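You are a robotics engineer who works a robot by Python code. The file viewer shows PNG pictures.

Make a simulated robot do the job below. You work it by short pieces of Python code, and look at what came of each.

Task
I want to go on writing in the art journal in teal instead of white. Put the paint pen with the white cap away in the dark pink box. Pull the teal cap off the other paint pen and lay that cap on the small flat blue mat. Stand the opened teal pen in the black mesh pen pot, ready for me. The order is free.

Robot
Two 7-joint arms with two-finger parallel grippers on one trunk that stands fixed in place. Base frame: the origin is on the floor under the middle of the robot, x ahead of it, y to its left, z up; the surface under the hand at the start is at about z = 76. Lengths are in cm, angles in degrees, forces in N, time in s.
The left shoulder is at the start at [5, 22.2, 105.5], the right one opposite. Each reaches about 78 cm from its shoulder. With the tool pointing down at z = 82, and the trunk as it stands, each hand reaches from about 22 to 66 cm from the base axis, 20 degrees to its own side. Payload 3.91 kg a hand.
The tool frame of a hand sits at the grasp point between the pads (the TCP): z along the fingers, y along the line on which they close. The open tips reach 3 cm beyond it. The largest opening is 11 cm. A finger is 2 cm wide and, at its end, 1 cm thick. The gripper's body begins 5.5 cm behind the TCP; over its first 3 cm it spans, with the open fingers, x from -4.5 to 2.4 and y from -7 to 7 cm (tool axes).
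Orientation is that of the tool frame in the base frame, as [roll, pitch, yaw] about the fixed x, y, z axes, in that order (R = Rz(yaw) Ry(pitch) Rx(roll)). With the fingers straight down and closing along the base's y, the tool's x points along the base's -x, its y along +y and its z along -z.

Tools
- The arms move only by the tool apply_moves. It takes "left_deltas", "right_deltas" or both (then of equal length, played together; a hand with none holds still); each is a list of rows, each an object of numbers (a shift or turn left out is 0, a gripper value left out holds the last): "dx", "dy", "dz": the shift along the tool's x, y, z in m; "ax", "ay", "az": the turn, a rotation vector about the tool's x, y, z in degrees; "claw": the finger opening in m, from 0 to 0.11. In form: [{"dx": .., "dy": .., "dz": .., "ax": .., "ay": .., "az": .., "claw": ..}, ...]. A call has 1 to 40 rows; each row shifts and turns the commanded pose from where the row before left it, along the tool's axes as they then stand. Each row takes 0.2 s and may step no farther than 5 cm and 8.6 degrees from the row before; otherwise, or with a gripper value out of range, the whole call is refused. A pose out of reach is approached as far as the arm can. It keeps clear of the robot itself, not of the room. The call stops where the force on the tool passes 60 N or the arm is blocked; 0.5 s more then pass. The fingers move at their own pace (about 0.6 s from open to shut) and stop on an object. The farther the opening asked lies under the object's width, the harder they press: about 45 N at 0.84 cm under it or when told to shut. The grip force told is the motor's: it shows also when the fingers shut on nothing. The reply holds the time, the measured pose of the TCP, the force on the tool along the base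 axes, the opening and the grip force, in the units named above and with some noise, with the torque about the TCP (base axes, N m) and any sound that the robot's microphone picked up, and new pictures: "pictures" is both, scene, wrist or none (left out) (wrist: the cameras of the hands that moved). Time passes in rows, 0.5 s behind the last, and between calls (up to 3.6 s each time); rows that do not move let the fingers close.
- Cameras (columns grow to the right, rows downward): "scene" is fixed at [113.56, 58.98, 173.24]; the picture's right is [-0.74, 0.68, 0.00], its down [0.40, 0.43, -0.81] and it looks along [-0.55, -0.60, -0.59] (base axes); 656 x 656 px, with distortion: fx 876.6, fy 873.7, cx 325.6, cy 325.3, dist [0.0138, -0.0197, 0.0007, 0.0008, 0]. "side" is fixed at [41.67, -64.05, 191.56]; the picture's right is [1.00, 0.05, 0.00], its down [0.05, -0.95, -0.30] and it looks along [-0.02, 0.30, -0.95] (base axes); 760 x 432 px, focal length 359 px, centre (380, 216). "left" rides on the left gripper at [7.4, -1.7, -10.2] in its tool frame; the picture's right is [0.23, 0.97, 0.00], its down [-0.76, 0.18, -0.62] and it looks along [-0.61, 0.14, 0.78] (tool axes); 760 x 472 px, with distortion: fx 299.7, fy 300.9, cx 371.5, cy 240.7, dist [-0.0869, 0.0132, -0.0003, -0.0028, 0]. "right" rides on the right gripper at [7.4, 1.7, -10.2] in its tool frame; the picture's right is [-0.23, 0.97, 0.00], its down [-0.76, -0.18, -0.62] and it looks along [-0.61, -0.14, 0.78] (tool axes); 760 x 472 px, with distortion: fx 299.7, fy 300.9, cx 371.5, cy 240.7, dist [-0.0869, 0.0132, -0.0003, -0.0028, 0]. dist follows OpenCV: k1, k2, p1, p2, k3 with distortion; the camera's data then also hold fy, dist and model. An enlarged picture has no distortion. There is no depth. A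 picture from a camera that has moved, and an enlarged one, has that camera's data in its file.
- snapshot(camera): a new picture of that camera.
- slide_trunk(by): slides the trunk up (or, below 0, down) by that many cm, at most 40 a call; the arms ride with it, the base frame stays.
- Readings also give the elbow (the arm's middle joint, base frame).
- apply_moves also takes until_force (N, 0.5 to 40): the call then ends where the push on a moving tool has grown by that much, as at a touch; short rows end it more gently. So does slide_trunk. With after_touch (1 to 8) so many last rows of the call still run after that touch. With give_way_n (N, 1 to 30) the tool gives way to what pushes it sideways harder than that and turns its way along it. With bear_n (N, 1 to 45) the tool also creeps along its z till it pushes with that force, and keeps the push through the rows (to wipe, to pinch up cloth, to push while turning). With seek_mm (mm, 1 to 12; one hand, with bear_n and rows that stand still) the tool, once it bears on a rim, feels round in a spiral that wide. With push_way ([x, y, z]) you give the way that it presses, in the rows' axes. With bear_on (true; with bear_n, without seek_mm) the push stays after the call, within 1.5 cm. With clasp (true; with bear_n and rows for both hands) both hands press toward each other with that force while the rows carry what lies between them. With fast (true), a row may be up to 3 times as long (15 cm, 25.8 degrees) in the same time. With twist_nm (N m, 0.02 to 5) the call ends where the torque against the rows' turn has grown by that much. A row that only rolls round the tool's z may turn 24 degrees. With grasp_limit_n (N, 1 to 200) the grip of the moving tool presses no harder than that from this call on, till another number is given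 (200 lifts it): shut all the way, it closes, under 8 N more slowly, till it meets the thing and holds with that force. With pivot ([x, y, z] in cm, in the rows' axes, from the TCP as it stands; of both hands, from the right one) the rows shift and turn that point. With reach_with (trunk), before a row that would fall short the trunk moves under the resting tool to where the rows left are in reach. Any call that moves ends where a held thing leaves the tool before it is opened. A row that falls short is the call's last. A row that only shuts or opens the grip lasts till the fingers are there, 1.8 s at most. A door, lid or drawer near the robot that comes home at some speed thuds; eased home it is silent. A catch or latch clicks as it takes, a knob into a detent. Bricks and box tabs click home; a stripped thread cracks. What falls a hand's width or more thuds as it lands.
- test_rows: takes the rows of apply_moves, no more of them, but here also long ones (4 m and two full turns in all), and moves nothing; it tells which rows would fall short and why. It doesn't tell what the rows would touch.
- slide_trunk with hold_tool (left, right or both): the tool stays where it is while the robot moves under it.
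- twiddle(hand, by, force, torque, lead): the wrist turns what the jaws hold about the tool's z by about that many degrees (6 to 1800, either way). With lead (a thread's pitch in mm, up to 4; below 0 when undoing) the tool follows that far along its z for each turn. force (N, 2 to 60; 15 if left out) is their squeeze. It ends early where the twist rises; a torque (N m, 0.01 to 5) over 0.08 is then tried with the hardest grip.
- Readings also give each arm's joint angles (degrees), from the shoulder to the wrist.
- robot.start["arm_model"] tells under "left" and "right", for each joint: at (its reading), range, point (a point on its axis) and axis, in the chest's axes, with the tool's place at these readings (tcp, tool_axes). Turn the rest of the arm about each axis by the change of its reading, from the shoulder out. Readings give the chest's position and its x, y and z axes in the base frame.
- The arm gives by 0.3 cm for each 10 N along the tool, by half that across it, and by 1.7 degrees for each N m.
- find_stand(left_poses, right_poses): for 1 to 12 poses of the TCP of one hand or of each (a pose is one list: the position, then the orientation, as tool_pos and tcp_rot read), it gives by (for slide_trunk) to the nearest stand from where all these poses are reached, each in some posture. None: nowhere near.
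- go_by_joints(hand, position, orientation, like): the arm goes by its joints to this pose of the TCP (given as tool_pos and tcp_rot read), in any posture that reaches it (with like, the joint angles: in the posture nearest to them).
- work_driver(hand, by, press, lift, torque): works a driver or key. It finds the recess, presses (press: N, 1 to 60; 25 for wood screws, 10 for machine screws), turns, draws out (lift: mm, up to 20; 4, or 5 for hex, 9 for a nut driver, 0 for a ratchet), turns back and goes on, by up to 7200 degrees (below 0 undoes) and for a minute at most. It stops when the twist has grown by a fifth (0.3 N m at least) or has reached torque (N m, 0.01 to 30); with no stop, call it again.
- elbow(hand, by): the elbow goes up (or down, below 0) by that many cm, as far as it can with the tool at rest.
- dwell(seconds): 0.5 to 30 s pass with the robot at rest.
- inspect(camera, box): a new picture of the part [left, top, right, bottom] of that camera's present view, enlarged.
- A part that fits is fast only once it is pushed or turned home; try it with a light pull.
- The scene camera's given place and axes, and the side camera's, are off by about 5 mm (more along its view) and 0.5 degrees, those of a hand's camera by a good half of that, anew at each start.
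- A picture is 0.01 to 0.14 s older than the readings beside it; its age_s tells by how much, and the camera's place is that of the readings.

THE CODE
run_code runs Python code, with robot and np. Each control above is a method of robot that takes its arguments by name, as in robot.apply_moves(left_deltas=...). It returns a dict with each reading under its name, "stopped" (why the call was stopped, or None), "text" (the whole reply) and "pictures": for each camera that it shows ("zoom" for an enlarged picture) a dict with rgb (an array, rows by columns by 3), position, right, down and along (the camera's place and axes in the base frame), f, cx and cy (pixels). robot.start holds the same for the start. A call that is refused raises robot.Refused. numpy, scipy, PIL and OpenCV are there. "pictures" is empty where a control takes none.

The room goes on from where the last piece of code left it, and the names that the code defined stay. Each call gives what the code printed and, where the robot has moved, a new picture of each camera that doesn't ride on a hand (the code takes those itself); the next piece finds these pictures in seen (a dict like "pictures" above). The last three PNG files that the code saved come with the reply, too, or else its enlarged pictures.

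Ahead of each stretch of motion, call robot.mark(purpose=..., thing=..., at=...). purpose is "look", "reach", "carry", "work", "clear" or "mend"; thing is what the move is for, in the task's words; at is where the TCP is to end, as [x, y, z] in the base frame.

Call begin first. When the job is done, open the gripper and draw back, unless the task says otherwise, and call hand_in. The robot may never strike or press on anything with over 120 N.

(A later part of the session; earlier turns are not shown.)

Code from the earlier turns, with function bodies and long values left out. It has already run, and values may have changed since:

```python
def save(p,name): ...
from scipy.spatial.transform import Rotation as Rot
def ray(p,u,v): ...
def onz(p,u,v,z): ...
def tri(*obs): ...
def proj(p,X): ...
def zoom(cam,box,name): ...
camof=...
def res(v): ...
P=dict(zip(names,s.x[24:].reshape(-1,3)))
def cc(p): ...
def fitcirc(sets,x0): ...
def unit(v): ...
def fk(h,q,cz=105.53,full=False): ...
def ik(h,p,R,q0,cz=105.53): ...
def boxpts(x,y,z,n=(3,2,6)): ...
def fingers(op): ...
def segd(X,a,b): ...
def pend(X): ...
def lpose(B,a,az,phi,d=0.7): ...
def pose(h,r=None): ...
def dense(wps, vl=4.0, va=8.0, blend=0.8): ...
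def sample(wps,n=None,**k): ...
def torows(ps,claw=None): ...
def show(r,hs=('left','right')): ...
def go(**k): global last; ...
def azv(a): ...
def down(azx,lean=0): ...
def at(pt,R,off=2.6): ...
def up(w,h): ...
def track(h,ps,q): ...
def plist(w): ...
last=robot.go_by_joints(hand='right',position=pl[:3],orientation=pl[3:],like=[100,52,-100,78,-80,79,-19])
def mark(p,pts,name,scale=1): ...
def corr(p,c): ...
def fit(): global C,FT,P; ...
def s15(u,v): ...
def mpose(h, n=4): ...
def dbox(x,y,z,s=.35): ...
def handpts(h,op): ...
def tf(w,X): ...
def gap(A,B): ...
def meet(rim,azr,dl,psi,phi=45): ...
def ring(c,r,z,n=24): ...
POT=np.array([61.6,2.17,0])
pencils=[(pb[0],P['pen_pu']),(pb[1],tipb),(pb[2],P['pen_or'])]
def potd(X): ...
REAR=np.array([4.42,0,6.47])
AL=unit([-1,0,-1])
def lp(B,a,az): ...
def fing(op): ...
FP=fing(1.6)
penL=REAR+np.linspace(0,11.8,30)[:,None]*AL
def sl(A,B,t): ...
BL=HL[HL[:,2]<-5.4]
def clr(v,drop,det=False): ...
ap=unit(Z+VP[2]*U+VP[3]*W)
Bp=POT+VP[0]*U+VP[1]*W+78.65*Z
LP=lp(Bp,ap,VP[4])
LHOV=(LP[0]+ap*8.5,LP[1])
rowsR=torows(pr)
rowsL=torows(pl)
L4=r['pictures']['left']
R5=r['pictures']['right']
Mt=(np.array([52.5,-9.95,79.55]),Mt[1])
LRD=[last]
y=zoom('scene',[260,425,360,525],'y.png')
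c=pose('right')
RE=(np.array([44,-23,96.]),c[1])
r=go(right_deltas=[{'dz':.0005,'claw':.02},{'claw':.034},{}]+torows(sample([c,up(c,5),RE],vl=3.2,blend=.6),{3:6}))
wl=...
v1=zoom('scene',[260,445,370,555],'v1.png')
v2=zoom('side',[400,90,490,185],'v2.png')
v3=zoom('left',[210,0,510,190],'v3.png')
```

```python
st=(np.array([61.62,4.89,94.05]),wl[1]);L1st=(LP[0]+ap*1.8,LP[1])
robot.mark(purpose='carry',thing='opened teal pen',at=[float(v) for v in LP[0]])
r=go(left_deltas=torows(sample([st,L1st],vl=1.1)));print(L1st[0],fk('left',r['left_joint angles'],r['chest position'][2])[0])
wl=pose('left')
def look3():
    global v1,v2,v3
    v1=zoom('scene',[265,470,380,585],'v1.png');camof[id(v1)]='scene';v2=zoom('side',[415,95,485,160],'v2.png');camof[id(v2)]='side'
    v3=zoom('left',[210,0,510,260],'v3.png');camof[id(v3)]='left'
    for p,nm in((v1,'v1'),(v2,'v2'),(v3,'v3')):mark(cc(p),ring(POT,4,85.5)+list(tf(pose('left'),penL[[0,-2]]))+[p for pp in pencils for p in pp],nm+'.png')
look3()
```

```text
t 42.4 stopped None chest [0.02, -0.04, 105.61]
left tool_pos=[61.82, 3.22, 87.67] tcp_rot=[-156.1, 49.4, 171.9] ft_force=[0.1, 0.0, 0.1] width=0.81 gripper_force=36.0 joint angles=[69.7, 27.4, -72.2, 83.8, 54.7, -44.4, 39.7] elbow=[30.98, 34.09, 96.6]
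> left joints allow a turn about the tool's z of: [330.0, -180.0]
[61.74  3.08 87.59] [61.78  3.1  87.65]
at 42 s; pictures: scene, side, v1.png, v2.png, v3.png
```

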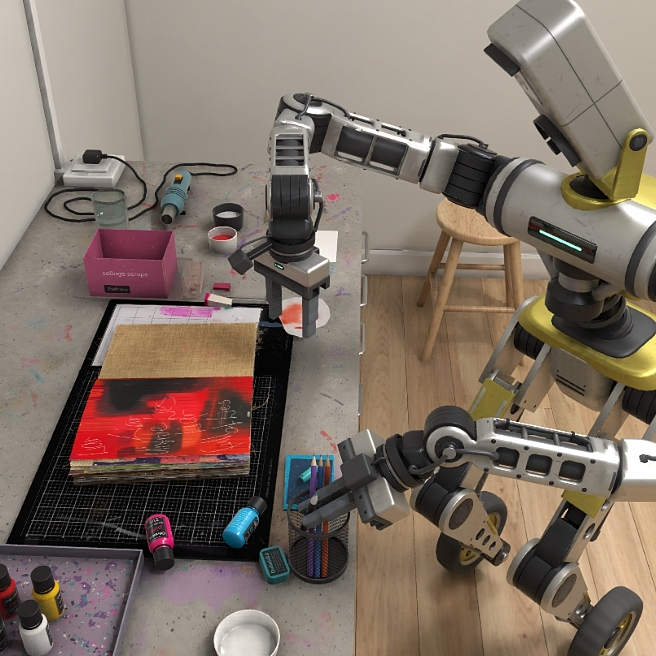

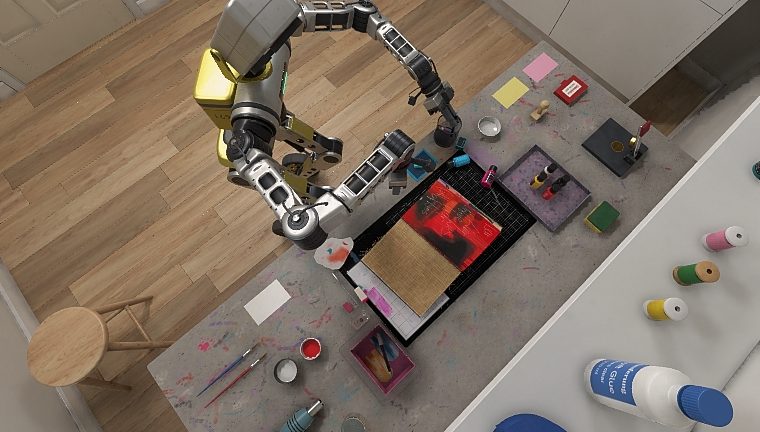

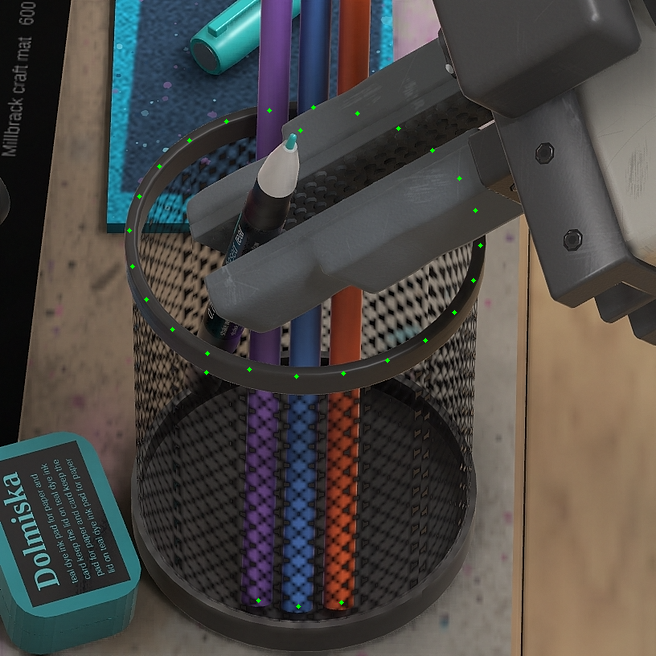

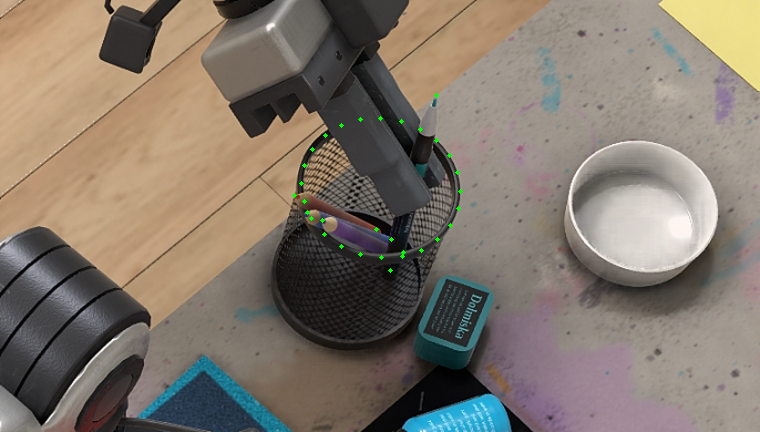

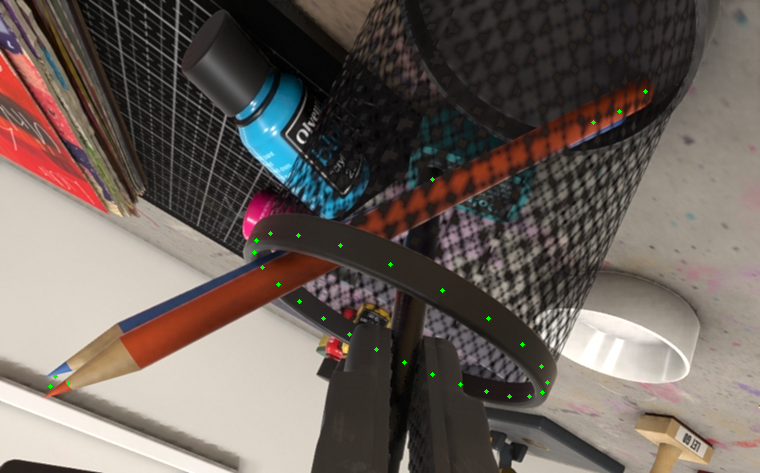

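```python
c=pose('left');d=-ap*1.85
r=go(left_deltas=torows([(c[0]+d*s,c[1]) for s in(0,.25,.52,.79,1)]),until_force=3.5);print(LP[0],fk('left',r['left_joint angles'],r['chest position'][2])[0])
look3()
```

```text
t 44.2 stopped None chest [0.02, -0.04, 105.61]
left tool_pos=[61.64, 2.54, 85.99] tcp_rot=[-156.1, 49.3, 172.0] ft_force=[-0.2, -0.9, -0.4] width=0.81 gripper_force=35.7 joint angles=[67.9, 26.3, -72.6, 82.7, 52.6, -42.9, 40.3] elbow=[30.72, 33.67, 95.84]
> left joints allow a turn about the tool's z of: [340.0, -180.0]
[61.73  2.56 85.86] [61.72  2.51 85.93]
at 44 s; pictures: scene, side, v1.png, v2.png, v3.png
```

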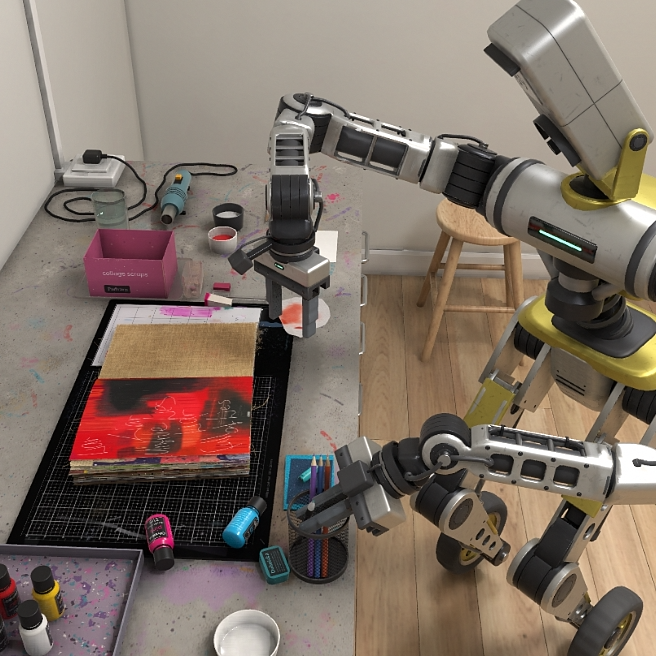

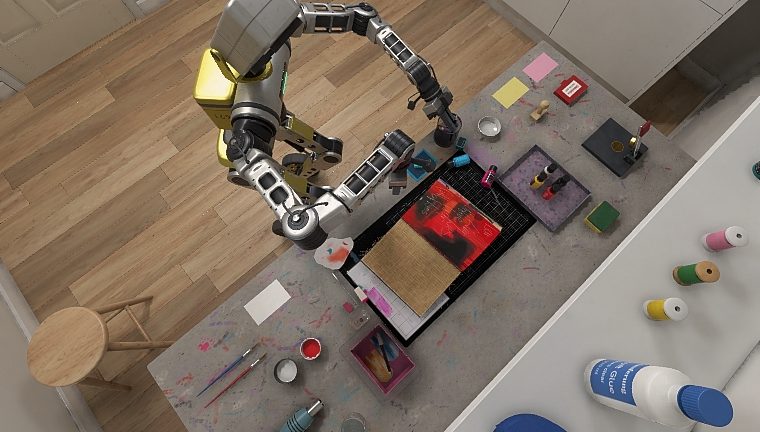

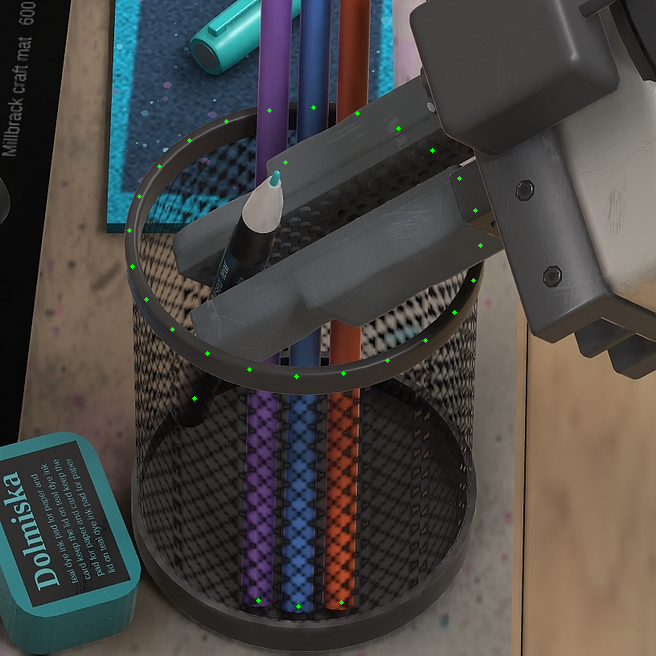

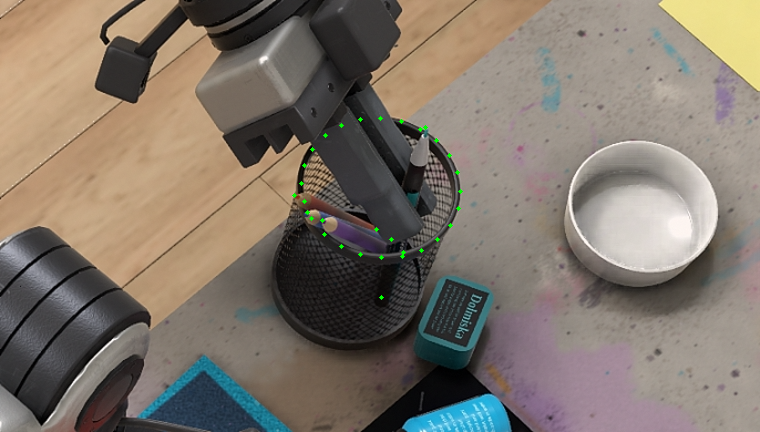

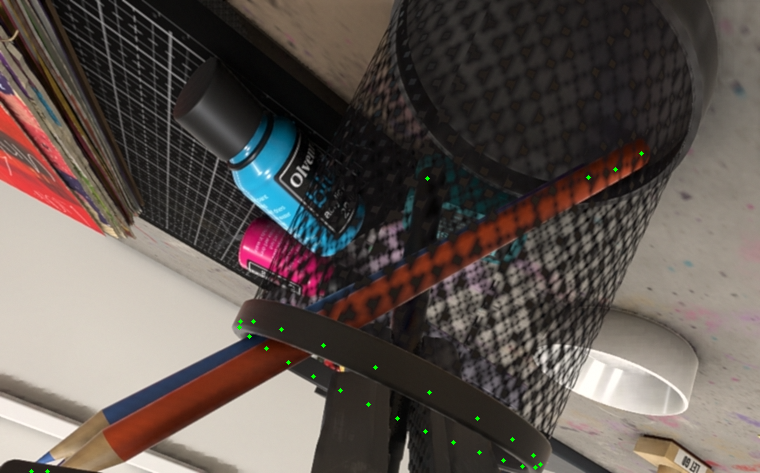

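```python
robot.mark(purpose='clear',thing='opened teal pen',at=[float(v) for v in pose('left')[0]])
r=go(left_deltas=[{'claw':.0155},{},{}])
look3()
```

```text
t 45.2 stopped None chest [0.02, -0.04, 105.61]
left tool_pos=[61.63, 2.53, 85.99] tcp_rot=[-156.2, 49.3, 171.9] ft_force=[0.1, 0.7, 0.7] width=1.6 gripper_force=0.1 joint angles=[67.9, 26.3, -72.6, 82.7, 52.6, -42.9, 40.3] elbow=[30.72, 33.67, 95.84]
> left joints allow a turn about the tool's z of: [340.0, -180.0]
at 45 s; pictures: scene, side, v1.png, v2.png, v3.png
```

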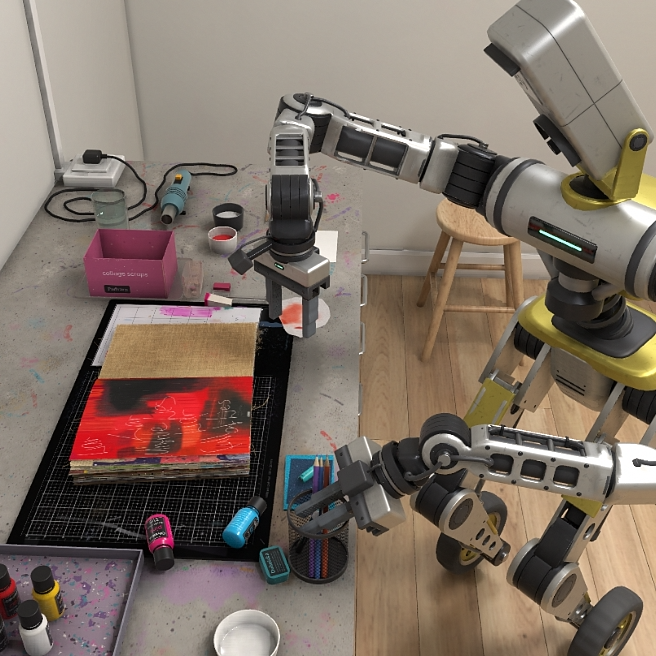

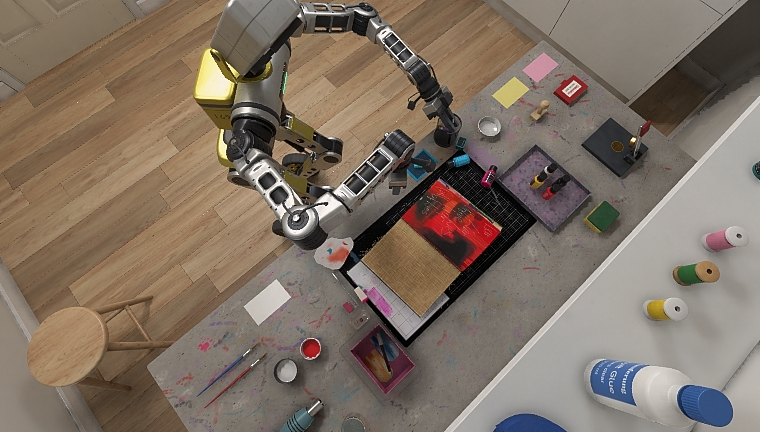

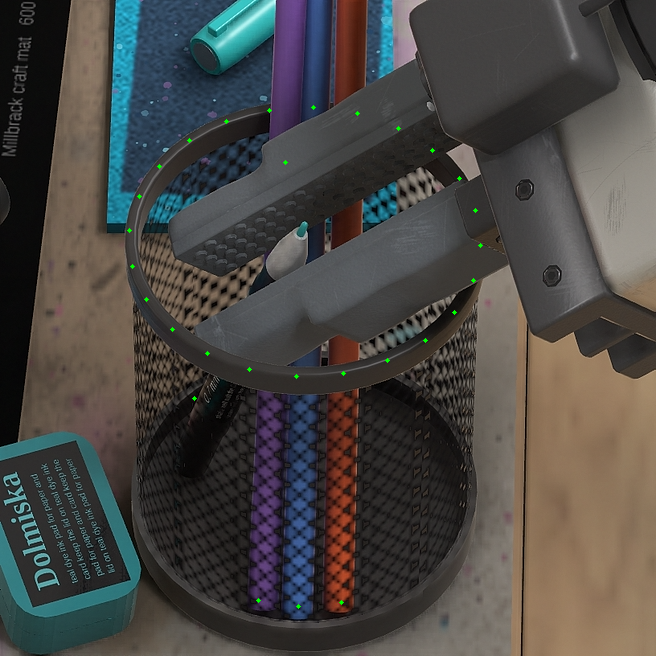

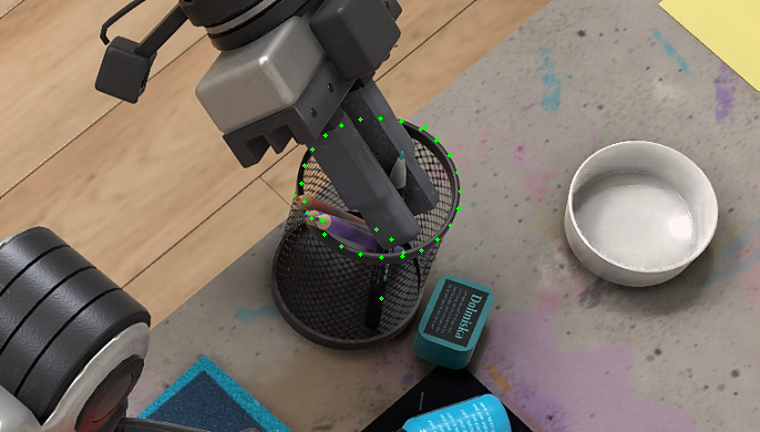

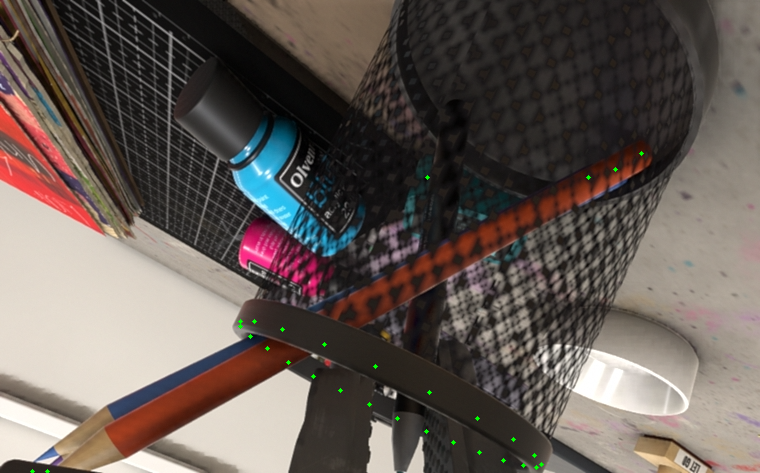

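```python
c=pose('left');d=unit(-c[1][:,2]+1.3*(c[1]@AL));print(d)
for s in(0,.5,1,2,3,4,6):
    w=(c[0]+d*s,c[1]);print(s,np.round([potd(tf(w,FP)).min(),pend(tf(w,FP)).min(),pend(tf(w,BL)).min()],2))
LE=(np.array([50,11,102.]),c[1])
ps=[(c[0]+d*s,c[1]) for s in(0,.4,1,1.7,2.5,3.4,4.5,5.9,7.7)]
p0=ps[-1][0];p1=p0+d*6
ps+=[((1-t)**2*p0+2*t*(1-t)*p1+t*t*LE[0],c[1]) for t in(.18,.38,.58,.76,.91,1)]
robot.mark(purpose='clear',thing='opened teal pen',at=[float(v) for v in LE[0]])
r=go(left_deltas=torows(ps,{9:6}))
f1=zoom('scene',[250,445,390,595],'f1.png');f2=zoom('side',[395,100,490,190],'f2.png');f3=zoom('side',[320,300,440,410],'f3.png')
camof[id(f1)]='scene';camof[id(f2)]='side'
```

```text
[-0.29  0.41  0.87]
0 [0.42 0.29 1.53]
0.5 [0.53 0.48 1.95]
1 [0.63 0.66 2.4 ]
2 [0.98 1.03 3.28]
3 [1.41 1.55 4.18]
4 [1.71 2.19 5.08]
6 [2.7  3.26 6.88]
t 48.5 stopped None chest [-0.01, -0.04, 105.41]
left tool_pos=[50.01, 11.02, 101.99] tcp_rot=[-156.1, 49.5, 172.2] ft_force=[0.0, 0.1, 0.0] width=6.01 gripper_force=0.0 joint angles=[80.9, 51.0, -63.2, 117.5, 69.1, -62.3, 48.7] elbow=[24.7, 44.12, 103.22]
> left joints allow a turn about the tool's z of: [220.0, -170.0]
at 48 s; pictures: scene, side, f1.png, f2.png, f3.png
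```

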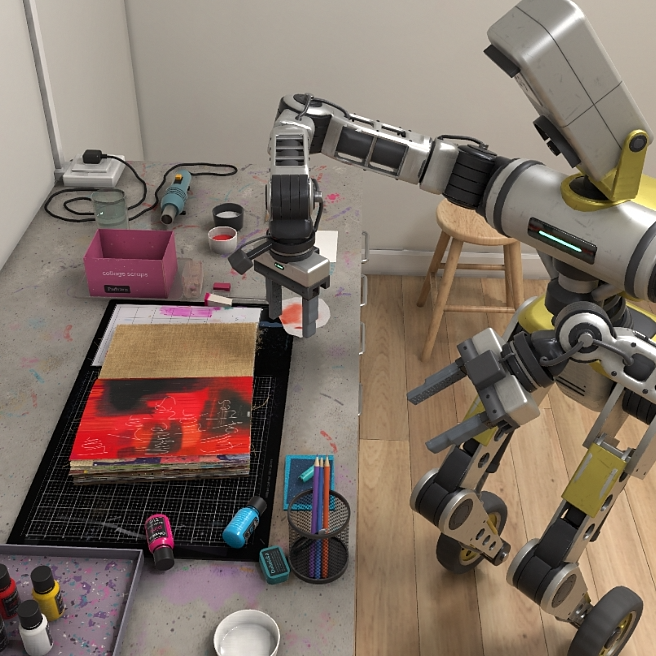

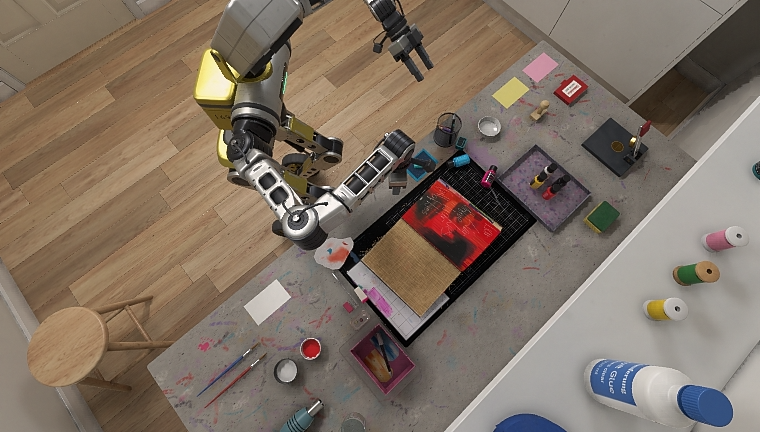

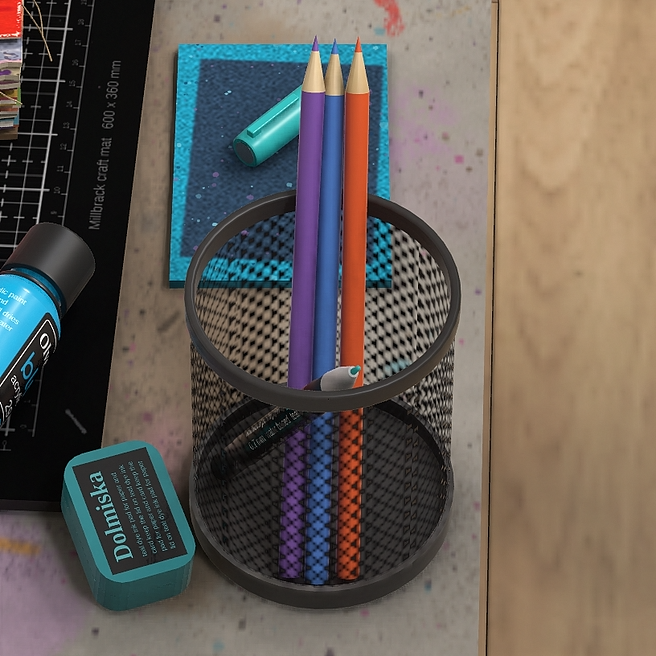

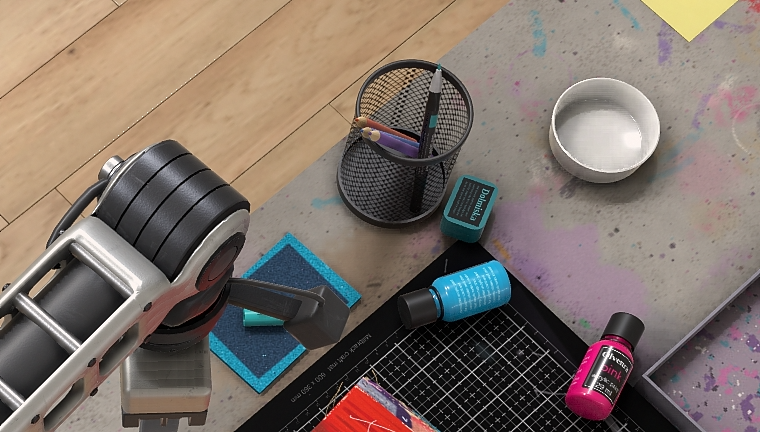

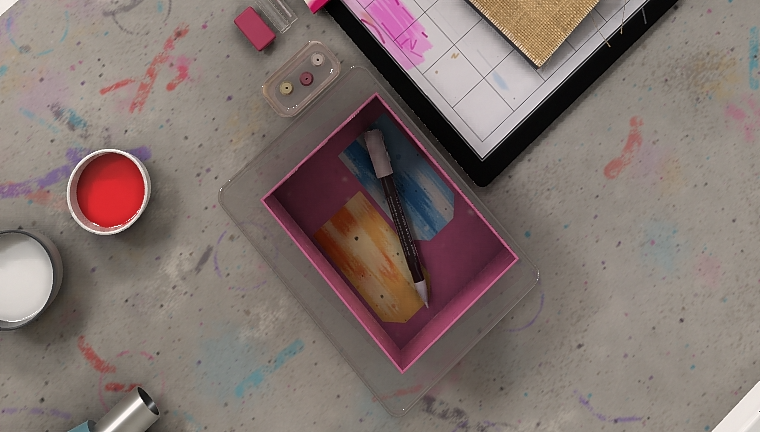

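```python
t=tri((cc(f1),357,369),(cc(f2),439,65));b=tri((cc(f1),218,470),(cc(f2),416,206));v=t[0]-b[0]
print(t,b,np.linalg.norm(v),np.degrees(np.arccos(unit(v)[2])),[np.degrees(np.arccos(unit(q-p)[2])) for p,q in pencils])
f4=zoom('left',[250,60,480,260],'f4.png');f5=zoom('scene',[270,480,370,590],'f5.png')
```

```text
(array([63.12,  5.46, 86.14]), array([0.05, 0.05])) (array([63.36, -0.37, 76.55]), array([0.14, 0.14])) 11.225548345479815 31.330734715992456 [np.float64(34.227476211559164), np.float64(35.191532757413334), np.float64(34.14808173079465)]
at 48 s; pictures: f4.png, f5.png
```

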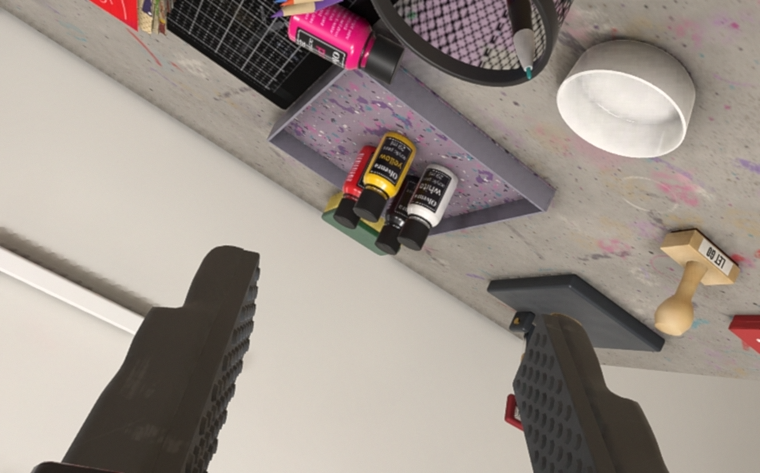

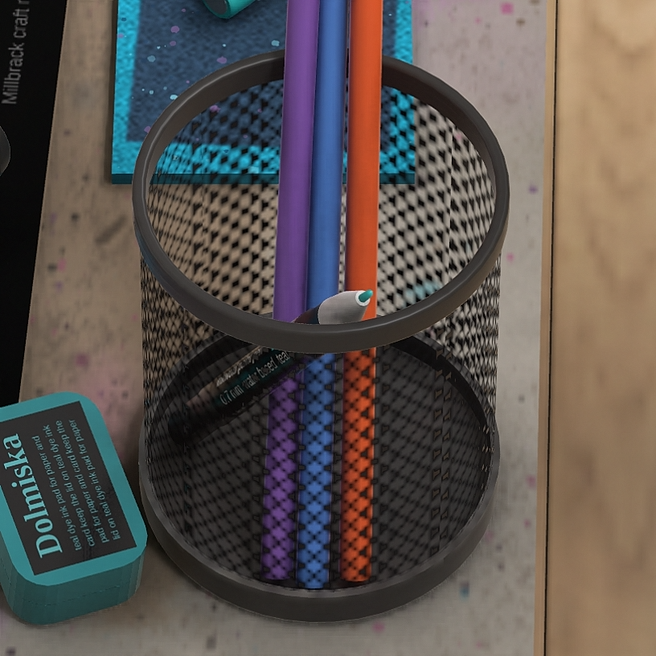

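Request:
hand_in()

```text
Handed in.
```

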